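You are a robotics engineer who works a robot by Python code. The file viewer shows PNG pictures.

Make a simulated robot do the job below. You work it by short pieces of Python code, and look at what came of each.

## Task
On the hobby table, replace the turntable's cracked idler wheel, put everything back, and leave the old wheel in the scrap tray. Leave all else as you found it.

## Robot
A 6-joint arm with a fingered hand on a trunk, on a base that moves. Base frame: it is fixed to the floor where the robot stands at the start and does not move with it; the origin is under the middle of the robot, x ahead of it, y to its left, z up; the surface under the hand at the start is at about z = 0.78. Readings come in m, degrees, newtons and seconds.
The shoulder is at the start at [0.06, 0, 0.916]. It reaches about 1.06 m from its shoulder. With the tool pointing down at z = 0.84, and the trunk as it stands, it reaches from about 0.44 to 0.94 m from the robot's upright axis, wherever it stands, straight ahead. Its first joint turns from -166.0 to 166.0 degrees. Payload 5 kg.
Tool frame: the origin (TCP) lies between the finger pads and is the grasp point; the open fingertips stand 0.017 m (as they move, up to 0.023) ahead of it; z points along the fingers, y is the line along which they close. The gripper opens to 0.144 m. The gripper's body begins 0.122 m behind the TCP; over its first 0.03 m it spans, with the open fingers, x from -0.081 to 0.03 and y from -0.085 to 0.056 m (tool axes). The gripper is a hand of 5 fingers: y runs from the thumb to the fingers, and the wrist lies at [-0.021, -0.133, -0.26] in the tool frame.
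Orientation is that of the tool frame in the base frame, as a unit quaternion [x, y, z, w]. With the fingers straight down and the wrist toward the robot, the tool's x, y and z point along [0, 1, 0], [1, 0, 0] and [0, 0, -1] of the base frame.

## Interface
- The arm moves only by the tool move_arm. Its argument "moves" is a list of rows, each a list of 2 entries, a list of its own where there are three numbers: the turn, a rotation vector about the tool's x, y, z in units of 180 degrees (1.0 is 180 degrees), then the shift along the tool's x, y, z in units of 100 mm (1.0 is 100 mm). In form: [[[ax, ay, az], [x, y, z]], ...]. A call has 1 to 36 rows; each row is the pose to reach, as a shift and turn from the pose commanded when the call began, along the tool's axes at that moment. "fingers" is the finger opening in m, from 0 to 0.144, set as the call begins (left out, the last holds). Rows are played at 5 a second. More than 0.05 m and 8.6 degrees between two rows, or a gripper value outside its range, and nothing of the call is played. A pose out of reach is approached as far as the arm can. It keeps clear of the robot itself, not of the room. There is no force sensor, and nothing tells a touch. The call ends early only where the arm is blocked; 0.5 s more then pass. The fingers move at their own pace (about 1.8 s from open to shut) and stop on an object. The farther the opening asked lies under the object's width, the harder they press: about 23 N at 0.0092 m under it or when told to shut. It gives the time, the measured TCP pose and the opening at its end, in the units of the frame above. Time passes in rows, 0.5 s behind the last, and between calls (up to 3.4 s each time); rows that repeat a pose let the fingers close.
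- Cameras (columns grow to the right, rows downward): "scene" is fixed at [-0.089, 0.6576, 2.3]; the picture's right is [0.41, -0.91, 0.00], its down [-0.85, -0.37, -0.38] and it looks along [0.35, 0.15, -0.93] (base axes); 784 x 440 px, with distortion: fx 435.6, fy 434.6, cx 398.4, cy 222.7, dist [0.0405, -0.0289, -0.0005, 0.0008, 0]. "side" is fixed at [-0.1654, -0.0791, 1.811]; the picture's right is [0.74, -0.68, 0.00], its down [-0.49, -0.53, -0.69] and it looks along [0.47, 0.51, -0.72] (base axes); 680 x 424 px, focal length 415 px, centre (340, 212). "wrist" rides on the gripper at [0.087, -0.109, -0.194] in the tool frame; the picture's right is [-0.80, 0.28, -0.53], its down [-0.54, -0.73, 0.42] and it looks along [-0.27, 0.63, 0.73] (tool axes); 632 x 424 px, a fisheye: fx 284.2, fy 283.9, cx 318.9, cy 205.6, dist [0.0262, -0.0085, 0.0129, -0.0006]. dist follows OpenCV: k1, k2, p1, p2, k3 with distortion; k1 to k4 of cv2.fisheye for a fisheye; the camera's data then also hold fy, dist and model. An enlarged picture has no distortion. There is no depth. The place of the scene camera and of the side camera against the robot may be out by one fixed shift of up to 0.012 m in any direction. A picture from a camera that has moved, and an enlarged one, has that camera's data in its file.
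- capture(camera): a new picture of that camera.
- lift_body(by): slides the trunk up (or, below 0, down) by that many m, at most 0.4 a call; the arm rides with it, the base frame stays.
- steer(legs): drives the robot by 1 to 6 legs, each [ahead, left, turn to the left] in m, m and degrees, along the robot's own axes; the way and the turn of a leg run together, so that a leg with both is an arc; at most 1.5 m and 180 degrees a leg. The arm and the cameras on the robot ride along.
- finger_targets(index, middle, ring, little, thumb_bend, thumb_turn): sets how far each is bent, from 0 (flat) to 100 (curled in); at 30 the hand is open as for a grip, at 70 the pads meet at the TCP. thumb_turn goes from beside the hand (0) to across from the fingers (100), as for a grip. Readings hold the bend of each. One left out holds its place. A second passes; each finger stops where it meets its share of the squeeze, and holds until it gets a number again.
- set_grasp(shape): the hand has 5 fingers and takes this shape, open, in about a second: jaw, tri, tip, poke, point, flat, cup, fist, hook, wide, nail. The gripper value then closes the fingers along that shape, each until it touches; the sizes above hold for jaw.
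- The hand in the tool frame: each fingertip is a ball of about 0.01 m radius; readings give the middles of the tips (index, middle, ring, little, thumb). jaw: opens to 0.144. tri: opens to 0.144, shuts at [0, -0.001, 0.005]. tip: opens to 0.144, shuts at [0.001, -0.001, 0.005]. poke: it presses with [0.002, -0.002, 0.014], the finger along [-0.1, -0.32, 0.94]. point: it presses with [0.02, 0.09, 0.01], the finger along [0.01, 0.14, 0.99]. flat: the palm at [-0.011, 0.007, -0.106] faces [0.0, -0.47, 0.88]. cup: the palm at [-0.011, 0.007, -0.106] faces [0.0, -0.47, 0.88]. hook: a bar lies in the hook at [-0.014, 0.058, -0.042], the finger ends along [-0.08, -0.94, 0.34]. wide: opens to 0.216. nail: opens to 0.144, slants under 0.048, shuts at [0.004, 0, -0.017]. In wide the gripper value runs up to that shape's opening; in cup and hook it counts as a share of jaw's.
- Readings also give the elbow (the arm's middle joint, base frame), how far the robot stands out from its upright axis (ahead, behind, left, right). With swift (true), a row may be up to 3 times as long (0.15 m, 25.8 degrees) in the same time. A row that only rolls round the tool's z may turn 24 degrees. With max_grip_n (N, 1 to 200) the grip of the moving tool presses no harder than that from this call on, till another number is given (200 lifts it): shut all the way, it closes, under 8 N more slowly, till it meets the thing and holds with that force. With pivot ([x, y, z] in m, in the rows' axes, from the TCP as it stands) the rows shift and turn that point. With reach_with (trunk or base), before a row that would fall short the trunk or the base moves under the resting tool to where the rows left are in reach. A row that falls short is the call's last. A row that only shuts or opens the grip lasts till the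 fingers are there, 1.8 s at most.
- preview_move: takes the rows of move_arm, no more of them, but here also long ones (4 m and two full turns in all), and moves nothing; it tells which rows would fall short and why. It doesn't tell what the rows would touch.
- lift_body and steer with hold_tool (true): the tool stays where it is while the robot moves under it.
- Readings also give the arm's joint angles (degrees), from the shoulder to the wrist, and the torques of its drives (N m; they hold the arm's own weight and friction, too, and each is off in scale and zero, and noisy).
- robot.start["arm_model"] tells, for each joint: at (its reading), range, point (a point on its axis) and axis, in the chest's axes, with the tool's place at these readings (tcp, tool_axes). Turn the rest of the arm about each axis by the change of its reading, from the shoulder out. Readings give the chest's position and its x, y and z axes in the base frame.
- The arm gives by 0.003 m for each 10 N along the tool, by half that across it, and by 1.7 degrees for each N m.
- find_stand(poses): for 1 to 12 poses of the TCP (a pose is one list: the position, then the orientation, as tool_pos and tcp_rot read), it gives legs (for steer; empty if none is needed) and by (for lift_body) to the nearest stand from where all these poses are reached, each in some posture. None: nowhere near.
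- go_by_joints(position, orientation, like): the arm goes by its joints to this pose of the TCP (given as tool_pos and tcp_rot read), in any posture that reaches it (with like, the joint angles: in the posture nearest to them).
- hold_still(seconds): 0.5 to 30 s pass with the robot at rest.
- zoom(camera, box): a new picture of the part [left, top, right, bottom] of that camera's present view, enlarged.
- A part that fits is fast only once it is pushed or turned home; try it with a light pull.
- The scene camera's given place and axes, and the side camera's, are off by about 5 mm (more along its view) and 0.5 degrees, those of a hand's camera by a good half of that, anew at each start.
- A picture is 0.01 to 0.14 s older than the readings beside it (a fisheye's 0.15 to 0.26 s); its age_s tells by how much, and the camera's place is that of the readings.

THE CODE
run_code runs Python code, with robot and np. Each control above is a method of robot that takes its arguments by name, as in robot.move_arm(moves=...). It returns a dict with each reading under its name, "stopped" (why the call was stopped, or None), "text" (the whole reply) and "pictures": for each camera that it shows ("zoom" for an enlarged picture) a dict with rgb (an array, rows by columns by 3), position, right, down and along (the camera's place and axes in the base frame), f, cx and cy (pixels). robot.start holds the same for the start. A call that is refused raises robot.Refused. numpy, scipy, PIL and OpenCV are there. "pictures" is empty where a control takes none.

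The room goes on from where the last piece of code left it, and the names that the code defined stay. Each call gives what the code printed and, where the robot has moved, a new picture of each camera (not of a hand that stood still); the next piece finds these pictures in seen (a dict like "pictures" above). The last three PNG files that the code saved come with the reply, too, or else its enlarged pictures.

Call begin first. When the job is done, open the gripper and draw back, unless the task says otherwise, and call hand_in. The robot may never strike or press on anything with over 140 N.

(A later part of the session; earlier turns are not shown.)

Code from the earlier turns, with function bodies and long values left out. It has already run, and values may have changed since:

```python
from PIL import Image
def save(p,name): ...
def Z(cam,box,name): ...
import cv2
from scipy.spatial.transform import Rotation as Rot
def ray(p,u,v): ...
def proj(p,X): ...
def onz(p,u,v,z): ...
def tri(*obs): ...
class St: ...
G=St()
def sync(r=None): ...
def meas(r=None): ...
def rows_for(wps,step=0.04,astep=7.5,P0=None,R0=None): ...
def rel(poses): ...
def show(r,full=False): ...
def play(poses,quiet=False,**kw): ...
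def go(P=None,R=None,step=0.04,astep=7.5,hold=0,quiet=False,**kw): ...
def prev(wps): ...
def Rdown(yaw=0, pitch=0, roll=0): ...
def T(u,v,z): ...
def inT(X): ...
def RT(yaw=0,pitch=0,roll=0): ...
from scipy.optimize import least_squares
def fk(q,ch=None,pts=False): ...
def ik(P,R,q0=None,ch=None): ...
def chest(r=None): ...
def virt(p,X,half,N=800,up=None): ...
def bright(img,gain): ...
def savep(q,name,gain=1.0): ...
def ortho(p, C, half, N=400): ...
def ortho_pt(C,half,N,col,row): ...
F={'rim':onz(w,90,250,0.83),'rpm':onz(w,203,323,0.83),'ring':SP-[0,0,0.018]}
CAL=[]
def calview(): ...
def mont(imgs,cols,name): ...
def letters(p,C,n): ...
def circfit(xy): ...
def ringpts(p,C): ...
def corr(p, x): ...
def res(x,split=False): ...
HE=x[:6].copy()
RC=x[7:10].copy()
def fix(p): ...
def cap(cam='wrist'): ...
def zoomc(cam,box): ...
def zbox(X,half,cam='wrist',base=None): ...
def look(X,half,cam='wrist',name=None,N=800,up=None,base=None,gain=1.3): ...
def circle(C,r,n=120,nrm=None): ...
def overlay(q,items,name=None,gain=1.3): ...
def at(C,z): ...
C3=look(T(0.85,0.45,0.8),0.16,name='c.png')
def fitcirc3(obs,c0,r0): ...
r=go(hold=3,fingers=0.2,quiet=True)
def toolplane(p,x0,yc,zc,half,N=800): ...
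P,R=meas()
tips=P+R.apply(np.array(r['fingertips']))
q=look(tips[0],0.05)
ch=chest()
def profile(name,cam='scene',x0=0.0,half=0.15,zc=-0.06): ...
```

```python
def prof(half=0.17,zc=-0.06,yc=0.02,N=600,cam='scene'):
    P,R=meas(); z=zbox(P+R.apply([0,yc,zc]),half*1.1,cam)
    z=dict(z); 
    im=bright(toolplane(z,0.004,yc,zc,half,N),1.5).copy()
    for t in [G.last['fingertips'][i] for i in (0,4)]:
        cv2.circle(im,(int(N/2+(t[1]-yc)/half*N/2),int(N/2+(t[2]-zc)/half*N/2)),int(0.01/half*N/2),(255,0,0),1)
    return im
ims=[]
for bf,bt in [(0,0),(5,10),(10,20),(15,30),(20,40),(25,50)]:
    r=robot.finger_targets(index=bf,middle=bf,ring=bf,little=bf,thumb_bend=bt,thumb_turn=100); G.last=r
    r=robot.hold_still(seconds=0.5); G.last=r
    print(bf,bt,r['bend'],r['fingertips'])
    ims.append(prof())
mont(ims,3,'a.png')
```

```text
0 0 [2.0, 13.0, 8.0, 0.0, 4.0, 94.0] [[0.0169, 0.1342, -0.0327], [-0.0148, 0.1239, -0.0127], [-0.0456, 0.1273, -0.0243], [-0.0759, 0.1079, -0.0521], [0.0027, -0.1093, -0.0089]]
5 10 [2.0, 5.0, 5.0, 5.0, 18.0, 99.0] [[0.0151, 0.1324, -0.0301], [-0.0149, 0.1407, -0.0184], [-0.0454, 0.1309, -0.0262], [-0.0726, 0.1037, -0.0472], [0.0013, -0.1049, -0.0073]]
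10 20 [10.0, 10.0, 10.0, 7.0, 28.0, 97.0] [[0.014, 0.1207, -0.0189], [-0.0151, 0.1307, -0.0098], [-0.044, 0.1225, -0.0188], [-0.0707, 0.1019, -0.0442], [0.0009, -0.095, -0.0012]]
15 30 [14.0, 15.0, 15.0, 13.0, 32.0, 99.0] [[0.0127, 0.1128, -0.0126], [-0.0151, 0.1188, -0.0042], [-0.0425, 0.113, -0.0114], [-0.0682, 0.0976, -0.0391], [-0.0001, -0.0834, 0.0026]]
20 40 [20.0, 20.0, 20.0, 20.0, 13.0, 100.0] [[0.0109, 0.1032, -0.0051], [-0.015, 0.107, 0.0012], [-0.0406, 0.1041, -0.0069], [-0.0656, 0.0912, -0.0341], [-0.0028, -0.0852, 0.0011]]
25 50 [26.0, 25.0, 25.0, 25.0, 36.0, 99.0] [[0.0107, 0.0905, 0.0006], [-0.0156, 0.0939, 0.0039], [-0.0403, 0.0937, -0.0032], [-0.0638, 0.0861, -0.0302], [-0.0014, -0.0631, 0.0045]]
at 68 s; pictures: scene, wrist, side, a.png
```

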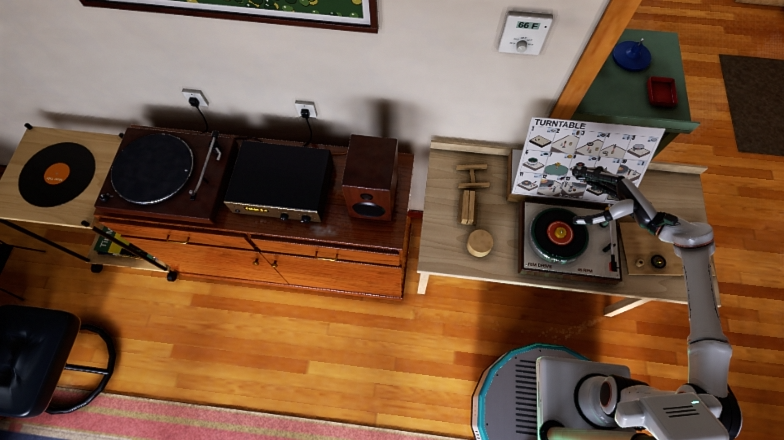

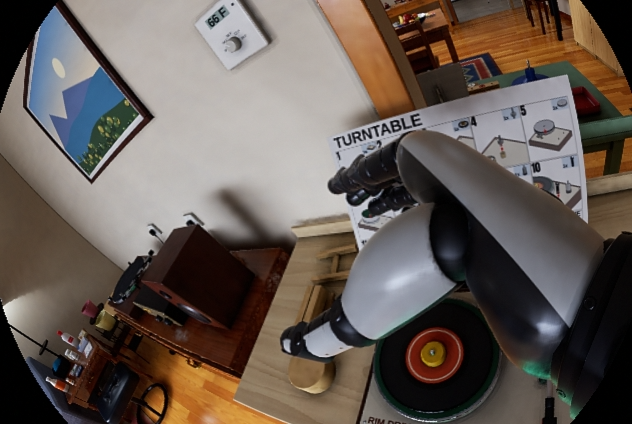

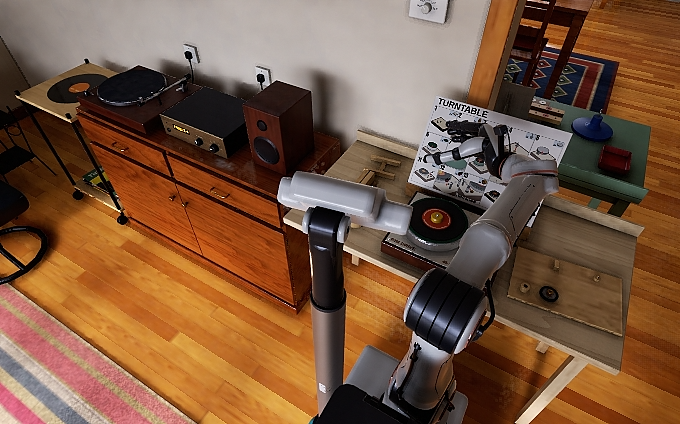

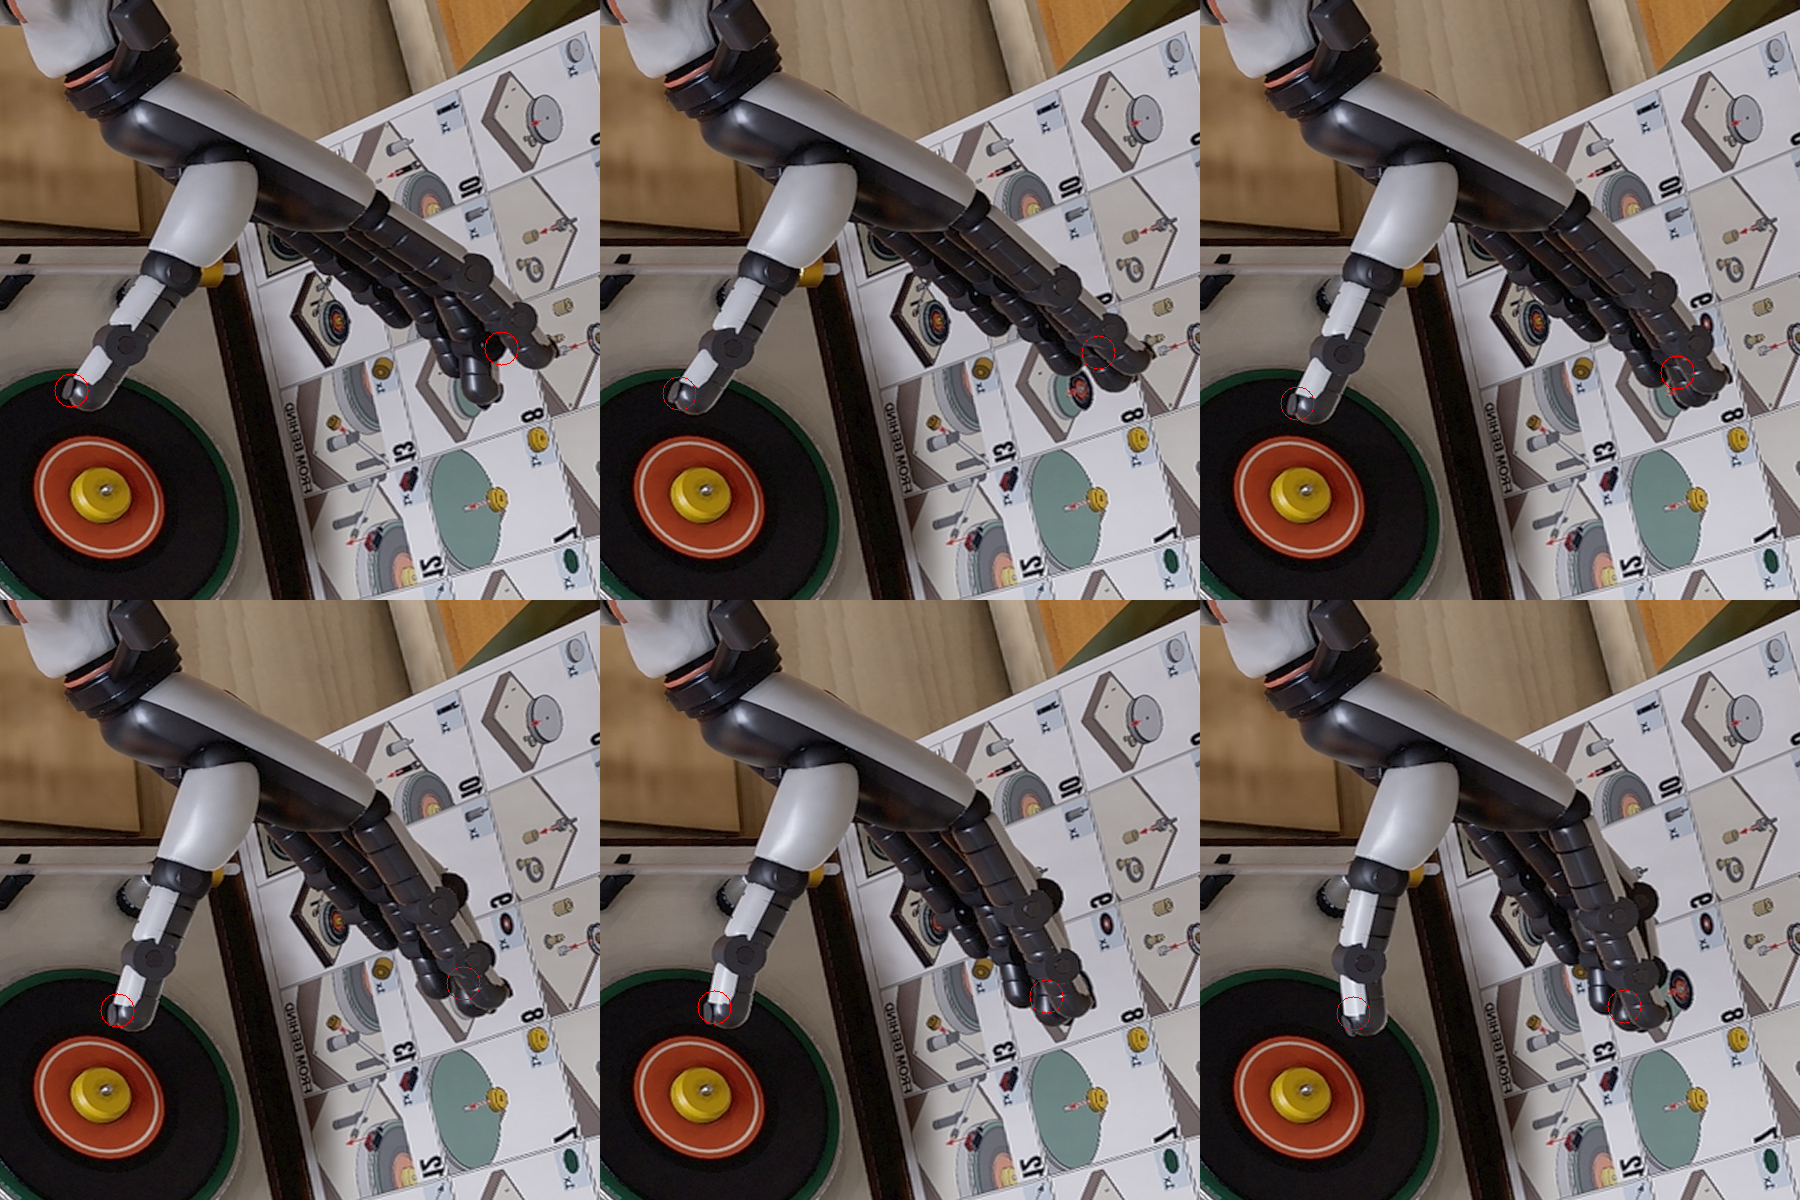

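```python
ims=[]
for sh,w_ in [('tip',0.03),('tip',0.007),('tri',0.038),('tri',0.007),('nail',0.02),('jaw',0.038)]:
    if G.last['shape']!=sh or not ims:
        r=robot.set_grasp(shape=sh); G.last=r
    r=go(hold=10,fingers=w_,quiet=True)
    print(sh,w_,r['width'],r['bend'],r['fingertips'])
    ims.append(prof(half=0.08,zc=-0.04,yc=0.01))
mont(ims,3,'a.png')
```

```text
tip 0.03 0.0294 [61.0, 93.0, 95.0, 96.0, 62.0, 100.0] [[0.0003, 0.0238, 0.0062], [-0.0117, -0.0047, -0.0671], [-0.0348, -0.0099, -0.0779], [-0.0514, -0.012, -0.0872], [0.0002, -0.0261, 0.0037]]
tip 0.007 0.0048 [67.0, 93.0, 95.0, 96.0, 68.0, 100.0] [[0.0007, 0.0142, 0.0059], [-0.0117, -0.0047, -0.0671], [-0.0348, -0.0099, -0.0779], [-0.0514, -0.012, -0.0872], [0.0008, -0.015, 0.0049]]
tri 0.038 0.0389 [59.0, 59.0, 95.0, 96.0, 59.0, 100.0] [[0.0117, 0.0286, 0.0048], [-0.0115, 0.0292, 0.0062], [-0.0356, -0.0094, -0.0787], [-0.0513, -0.0119, -0.086], [0.001, -0.0304, 0.004]]
tri 0.007 0.0069 [68.0, 68.0, 95.0, 96.0, 68.0, 100.0] [[0.0133, 0.0135, 0.006], [-0.0115, 0.0141, 0.0052], [-0.0356, -0.0094, -0.0787], [-0.0514, -0.0111, -0.0876], [0.0003, -0.0146, 0.0034]]
nail 0.02 0.0207 [72.0, 93.0, 95.0, 96.0, 50.0, 100.0] [[0.004, 0.02, -0.0158], [-0.0112, -0.0048, -0.0668], [-0.0356, -0.0094, -0.0787], [-0.0514, -0.0111, -0.0876], [0.0034, -0.022, -0.0185]]
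jaw 0.038 0.0388 [59.0, 59.0, 59.0, 59.0, 59.0, 100.0] [[0.0093, 0.0286, 0.0058], [-0.0159, 0.0284, 0.0047], [-0.0393, 0.0302, -0.0002], [-0.0608, 0.033, -0.0174], [-0.0003, -0.0309, 0.004]]
at 94 s; pictures: scene, wrist, side, a.png
```

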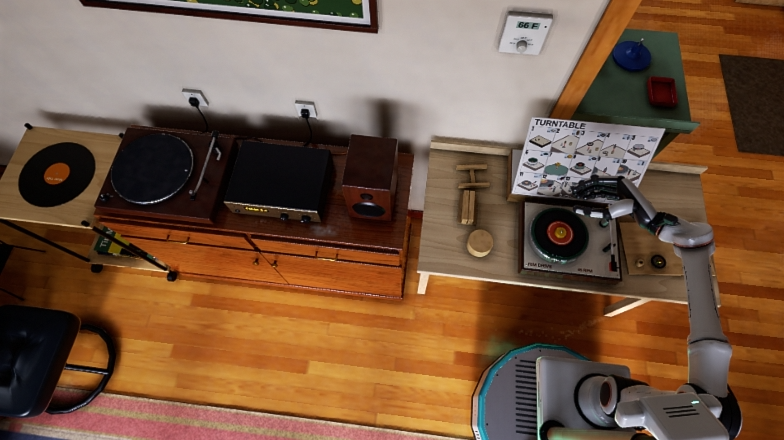

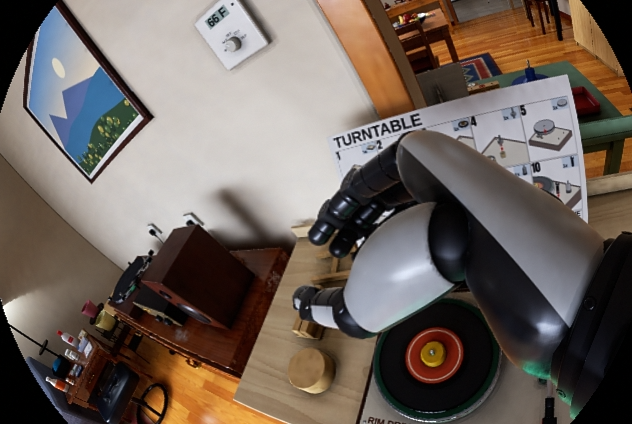

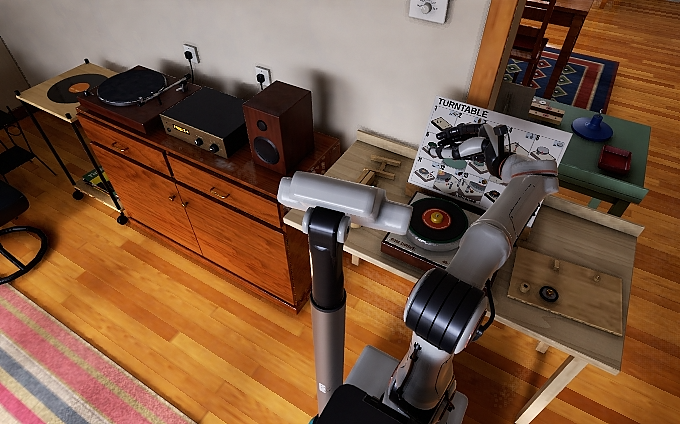

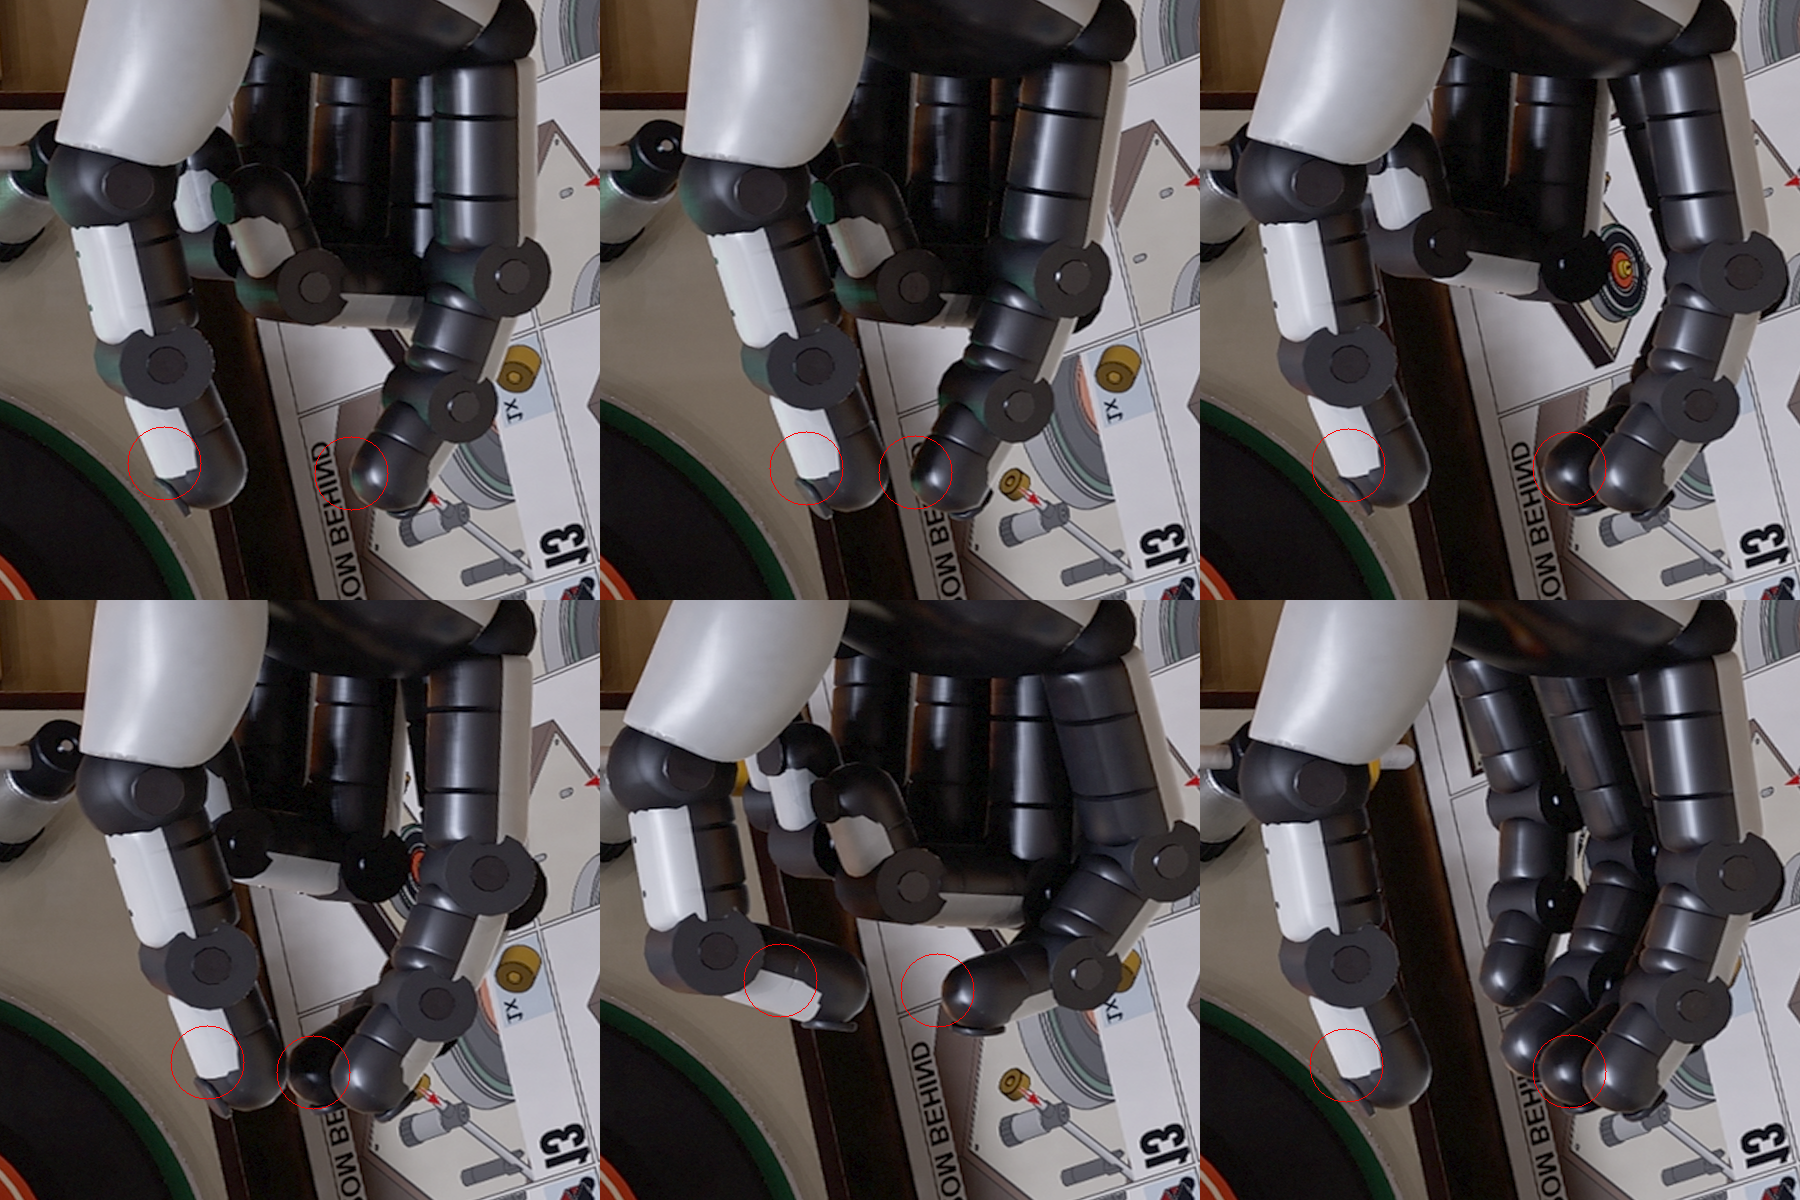

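```python
r=robot.set_grasp(shape='tri'); G.last=r
play(rows_for([(T(0.69,0.15,1.15),RT(0,0,0)),(T(0.69,0.11,0.96),RT(0,0,0))]),fingers=0.07)
go(hold=2,quiet=True)
D1=look(RC+[0,0,0.01],0.03,name='a.png')
go(T(0.70,0.15,0.96),RT(0,0,-30),hold=2)
D2=look(RC+[0,0,0.01],0.03,name='b.png')
```

```text
t 98.8 pos [0.628  0.3104 0.9608] err mm [1.9263 0.1876 0.8   ] rot err [0.07 0.09 0.11] w 0.0697 stopped None
t 100.9 pos [0.6255 0.3515 0.96  ] err mm [1.7737 0.1235 0.    ] rot err [ 0.05  0.16 -0.08] w 0.0697 stopped None
at 101 s; pictures: scene, wrist, side, a.png, b.png
```

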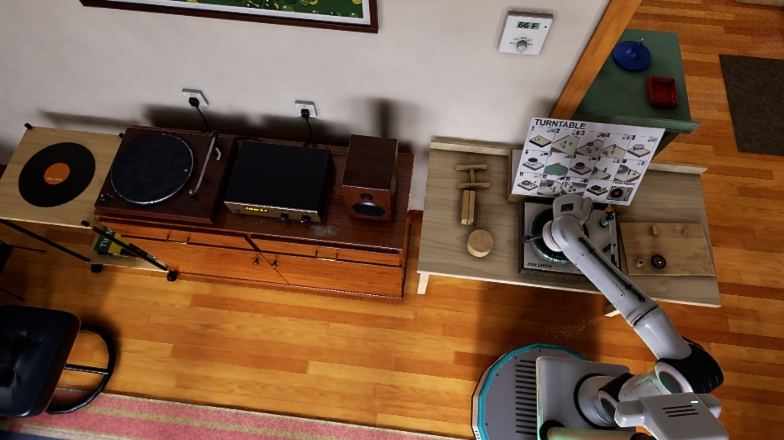

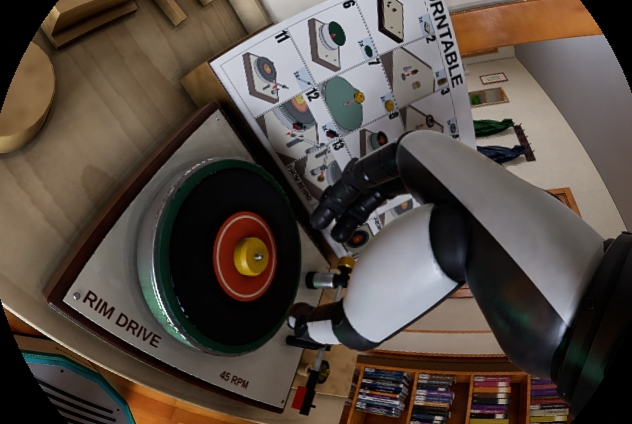

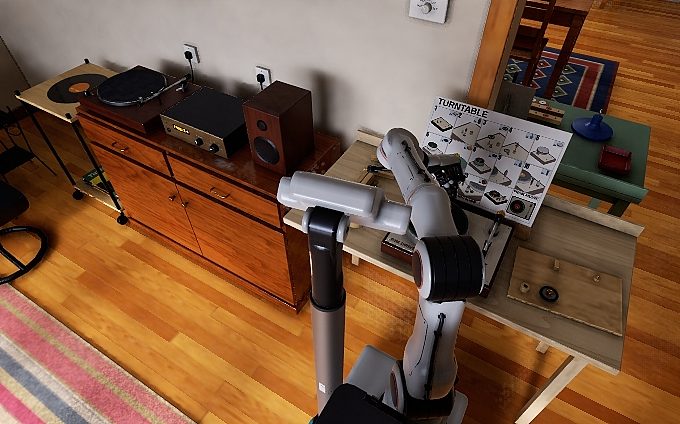

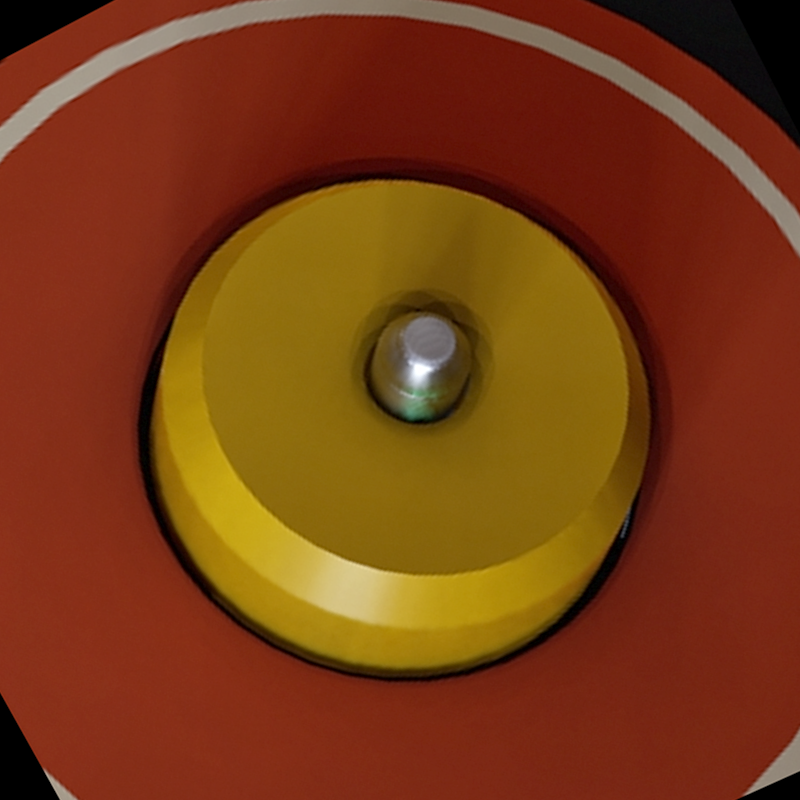

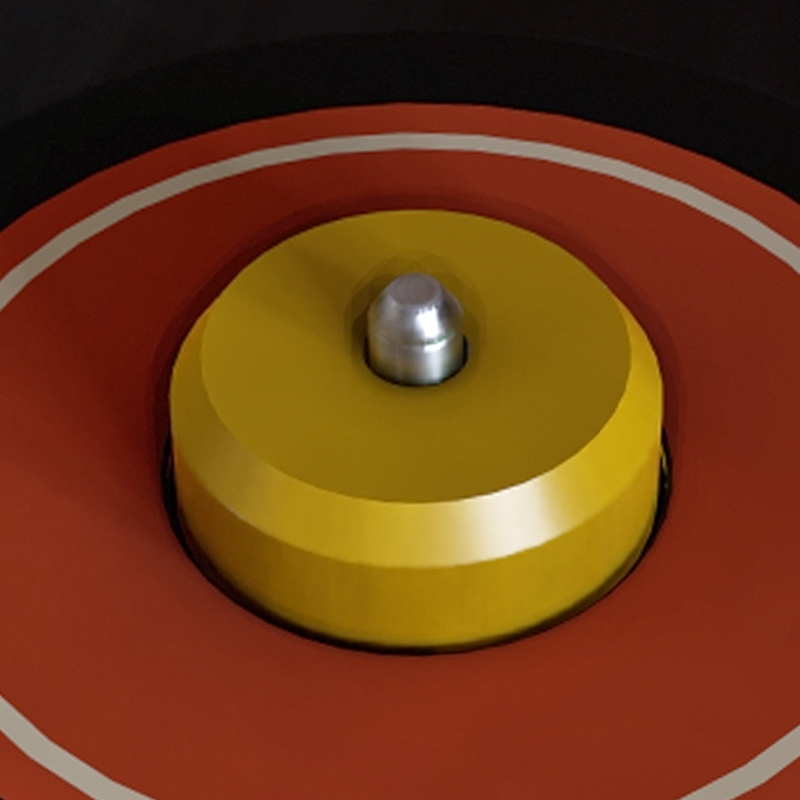

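```python
def circ_on(p,pts,z):
    xy=np.array([onz(p,u,v,z)[:2] for u,v in pts]); c,r=circfit(xy*1000); return np.r_[c/1000,z],r/1000
def circ_axis(p,pts,C,z0,r0):
    f=lambda x:np.array([np.linalg.norm(onz(p,u,v,x[0])[:2]-C[:2])-x[1] for u,v in pts])*1000
    s=least_squares(f,[z0,r0],x_scale=1e-3); return s.x,np.std(s.fun)
c,r_=circ_on(D2,[(162,478),(672,478),(417,656),(230,597),(600,600)],RC[2]); print('hole',inT(c),r_)
print('adapter top',circ_axis(D2,[(201,356),(631,356),(416,209),(416,503),(265,460),(567,460)],c,0.89,0.016))
print('adapter shoulder',circ_axis(D2,[(170,400),(663,400),(416,567),(245,520),(590,520)],c,0.888,0.018))
print('spindle top',circ_axis(D2,[(390,291),(440,291),(415,274),(415,309)],c,0.9,0.002))
print('spindle shoulder',circ_axis(D2,[(368,320),(462,320),(415,352)],c,0.9,0.0035))
print(inT(tri((D1,429,342),(D2,415,291))[0]))
play(rows_for([(T(0.70,0.15,1.0),RT(0,0,0)),(T(0.70,-0.27,1.0),RT(0,0,0)),(T(0.70,-0.27,0.92),RT(0,0,0))])); go(hold=2,quiet=True)
NW=T(0.672,-0.212,0.805)
E1=look(NW,0.045,name='a.png')
E1b=look(T(0.85,-0.25,0.78),0.22,name='b.png')
E1f=cap()
```

```text
hole [0.7054 0.1566 0.8791] 0.019733362791166702
adapter top (array([0.8914, 0.016 ]), np.float64(0.11137319565598097))
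adapter shoulder (array([0.8875, 0.0187]), np.float64(0.07647250584977412))
spindle top (array([1.0824, 0.1997]), np.float64(2.7755575615628914e-14))
spindle shoulder (array([0.8945, 0.0035]), np.float64(0.14806215276924814))
[0.7041 0.1593 0.9004]
t 104.7 pos [ 0.749  -0.0501  0.9188] err mm [ 0.3762 -0.477  -1.2   ] rot err [ 0.25 -0.04 -0.05] w 0.0698 stopped None
at 105 s; pictures: scene, wrist, side, a.png, b.png
```

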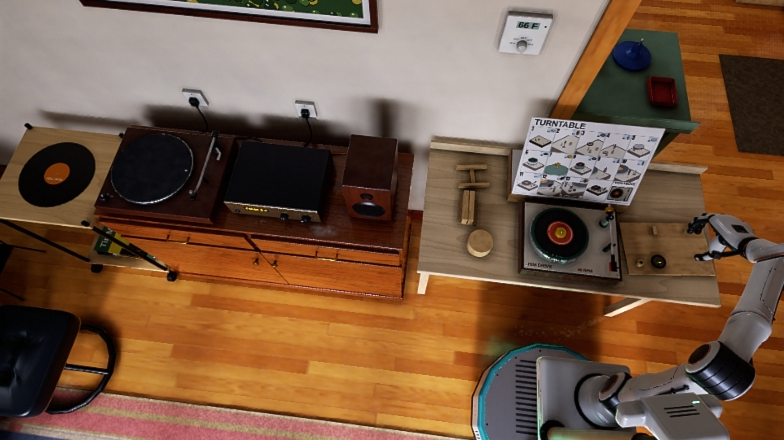

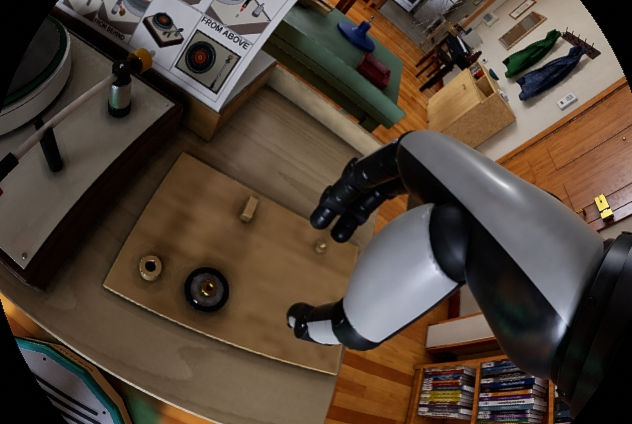

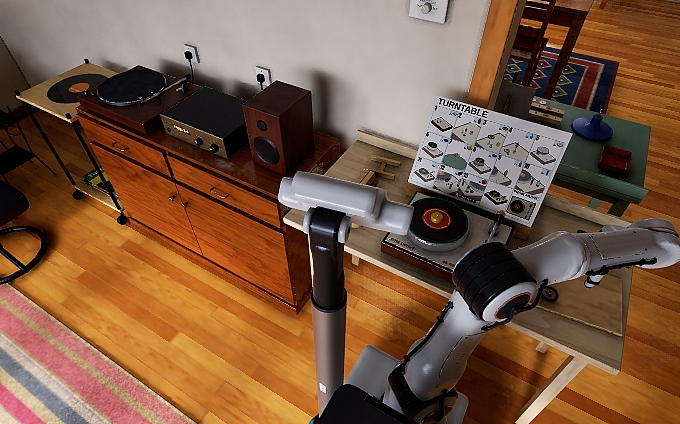

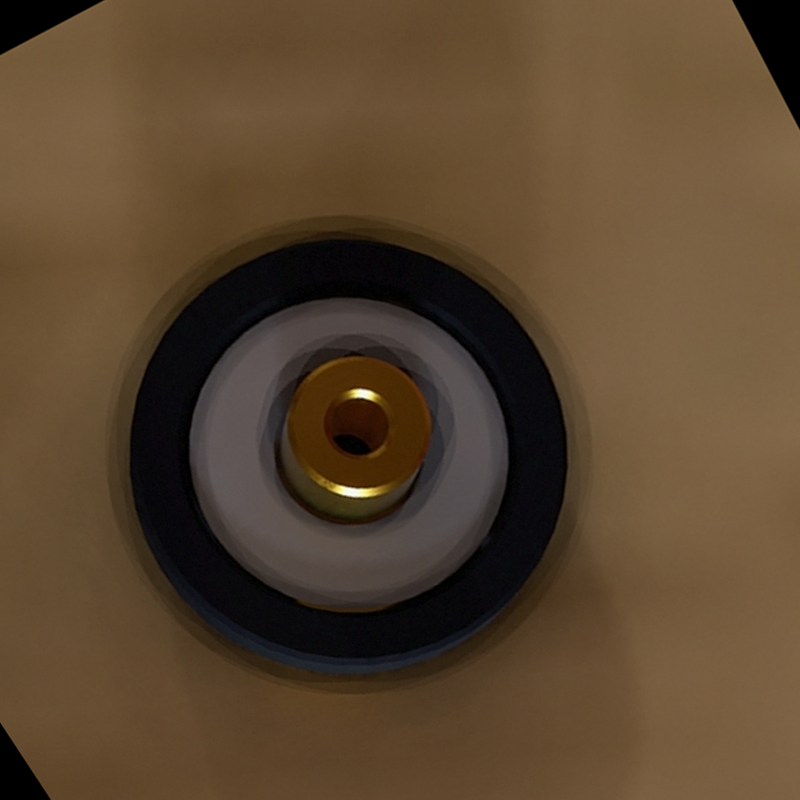

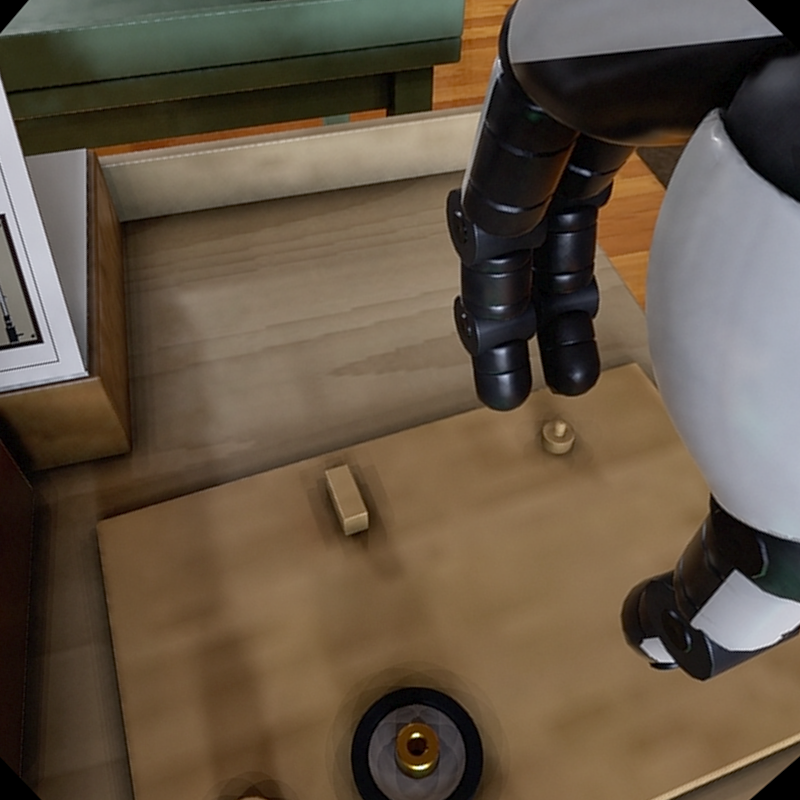

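```python
for n,uv,z in [('rail L',(122,221),.779),('rail R',(465,170),.779),('riser',(131,451),.779),('board BL',(97,521),.784),('board BR',(637,364),.784),('table edge',(600,247),.779),('table edge',(645,308),.779)]:
    print(n,inT(onz(E1b,*uv,z)))
print('board FL',inT(onz(E1f,103,286,.784)),'FR',inT(onz(E1f,337,375,.784)))
prev([(T(0.70,-0.2,0.92),RT(0,0,0)),(T(0.74,-0.22,0.89),RT(0,0,-35))])
play(rows_for([(T(0.70,-0.22,0.92),RT(0,0,0)),(T(0.74,-0.25,0.90),RT(0,-10,-30))])); go(hold=2)
E2=look(NW,0.04,name='a.png')
E2s=look(T(0.675,-0.148,0.80),0.03,name='b.png')
E2f=cap()
```

```text
rail L [ 1.0507 -0.1096  0.779 ]
rail R [ 1.045  -0.3527  0.779 ]
riser [ 0.8544 -0.1055  0.779 ]
board BL [ 0.8127 -0.0887  0.784 ]
board BR [ 0.8364 -0.3852  0.784 ]
table edge [ 0.9402 -0.4112  0.779 ]
table edge [ 0.8805 -0.4137  0.779 ]
board FL [ 0.613  -0.1067  0.784 ] FR [ 0.6405 -0.4055  0.784 ]
every row is in reach
fingertips at the last pose, as now bent (base frame): [[0.815, 0.03, 0.877], [0.821, 0.01, 0.891], [0.759, 0.023, 0.974], [0.76, 0.014, 0.991], [0.73, -0.006, 0.886]]
t 107.5 pos [ 0.7828 -0.0184  0.8988] err mm [ 1.9333  0.2328 -1.2   ] rot err [-0.01  0.08 -0.21] w 0.0698 stopped None
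t 108.1 pos [ 0.7827 -0.0185  0.899 ] err mm [ 1.8333  0.1328 -1.    ] rot err [-0.01  0.08 -0.21] w 0.0698 stopped None
at 108 s; pictures: scene, wrist, side, a.png, b.png
```

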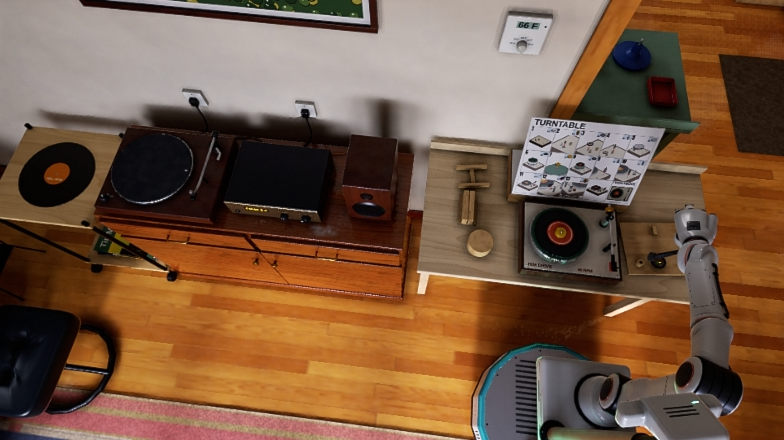

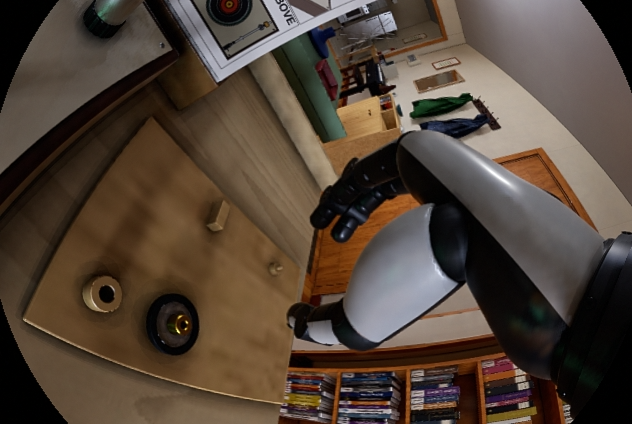

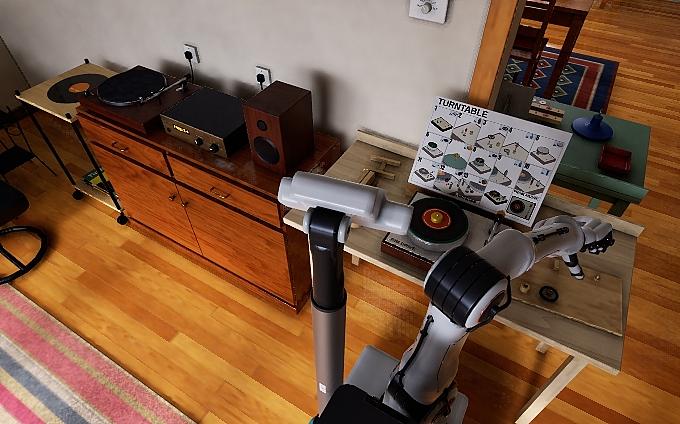

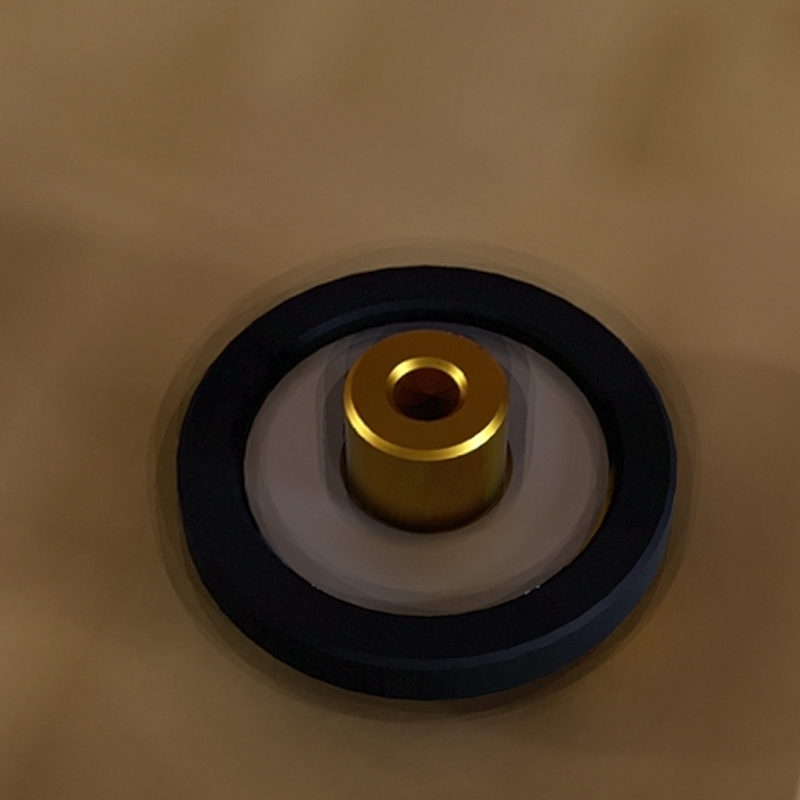

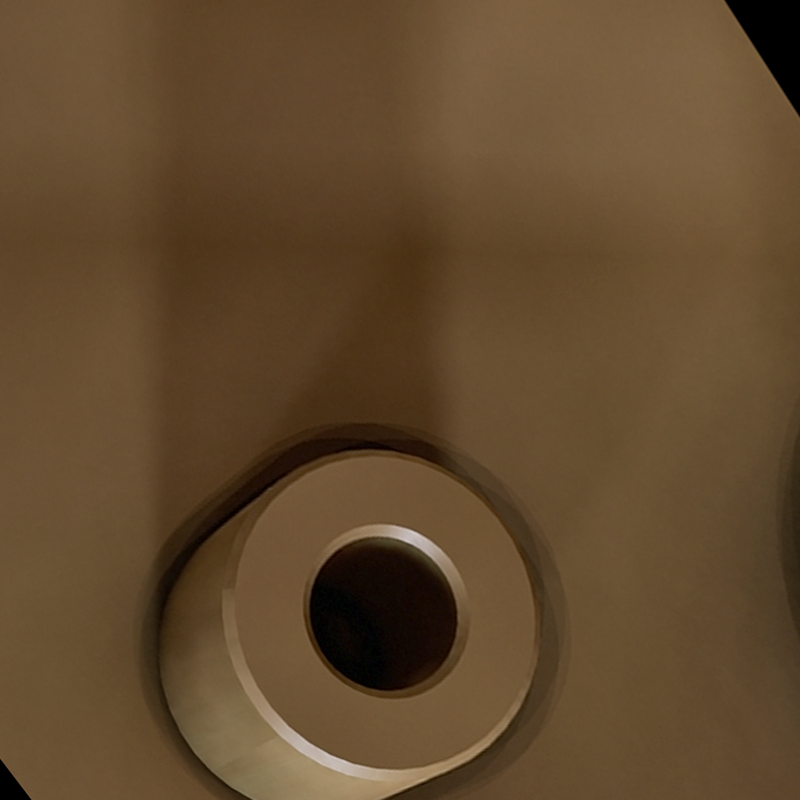

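```python
print('new wheel hub top',inT(tri((E1,358,422),(E2,427,384))[0]),tri((E1,358,422),(E2,427,384))[1])
def uncorr(p,x):
    M2=np.array([p['right'],p['down'],p['along']]).T
    M=M2@Rot.from_rotvec(x[3:6]).as_matrix().T
    q=dict(p); q['position']=np.array(p['position'])-M@x[:3]; q['right'],q['down'],q['along']=M.T
    return q
FULL=[d['full'] for d in CAL]+[uncorr(E1f,HE),uncorr(E2f,HE)]
# a few more views with varied orientation, hovering
play(rows_for([(T(0.72,-0.22,1.0),RT(0,0,0))]),quiet=True)
for u,v,z,a,b,c in [(0.72,-0.1,1.0,0,0,0),(0.70,0.0,0.98,0,0,20),(0.70,0.1,0.98,20,10,-25),(0.72,0.15,0.98,-30,0,-25),(0.70,0.15,0.96,0,0,-30),(0.70,0.16,0.96,0,0,0)]:
    go(T(u,v,z),RT(a,b,c),hold=3,quiet=True)
    b_=cap(); FULL.append(uncorr(b_,HE))
    d={'full':FULL[-1],'tool':meas(),'q':G.last['joint angles']}
    for k,X in F.items():
        X=X if k!='ring' else RC
        z_=zbox(X,0.055,base=b_); d[k]=uncorr(z_,HE) if z_ else None
    CAL.append(d)
mask=np.full((424,632),255,np.uint8)
cv2.fillPoly(mask,[np.array([(300,215),(345,145),(400,120),(450,125),(632,215),(632,424),(560,424),(465,320),(380,360),(300,385),(262,375),(275,300),(335,280),(350,245),(310,245)])],0)
yy,xx=np.mgrid[:424,:632]; mask[np.hypot(xx-319,yy-206)>310]=0
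sift=cv2.SIFT_create(nfeatures=4000,contrastThreshold=0.015)
KP=[]
for p in FULL:
    g=cv2.resize(cv2.cvtColor(bright(p['rgb'],1.4),cv2.COLOR_RGB2GRAY),None,fx=2,fy=2,interpolation=cv2.INTER_CUBIC)
    k,dsc=sift.detectAndCompute(g,cv2.resize(mask,None,fx=2,fy=2,interpolation=cv2.INTER_NEAREST))
    uv=(np.array([a.pt for a in k])-0.25+0.5)/2-0.5
    K=np.array([[p['f'],0,p['cx']],[0,p['fy'],p['cy']],[0,0,1.]])
    xy=cv2.fisheye.undistortPoints(uv[None].astype(float),K,np.array(p['dist'],float))[0]
    d=np.c_[xy,np.ones(len(xy))]; d/=np.linalg.norm(d,axis=1)[:,None]
    KP.append((uv,d,dsc))
bf=cv2.BFMatcher()
def MM(p): return np.array([p['right'],p['down'],p['along']]).T
PAIRS=[]
for i in range(len(FULL)):
    for j in range(i+1,len(FULL)):
        m=[a for a,b in bf.knnMatch(KP[i][2],KP[j][2],k=2) if a.distance<0.7*b.distance]
        if len(m)<10: continue
        a=np.array([x.queryIdx for x in m]); b=np.array([x.trainIdx for x in m])
        pi,pj=corr(FULL[i],HE),corr(FULL[j],HE)
        di=KP[i][1][a]@MM(pi).T; dj=KP[j][1][b]@MM(pj).T; t=pj['position']-pi['position']
        if np.linalg.norm(t)<0.03: continue
        t/=np.linalg.norm(t); n1=np.cross(t,di); n2=np.cross(t,dj)
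        e=(n1*dj).sum(1)/np.sqrt((n1**2).sum(1)+(n2**2).sum(1))
        ok=abs(e)<0.015
        if ok.sum()>10: PAIRS.append((i,j,KP[i][1][a][ok],KP[j][1][b][ok]))
print(len(PAIRS),sum(len(p[2]) for p in PAIRS))
```

```text
new wheel hub top [ 0.6665 -0.2062  0.8172] [0.0003 0.0003]
150 34700
at 122 s; pictures: scene, wrist, side, 249_zoom.png, 250_zoom.png, 251_zoom.png
```

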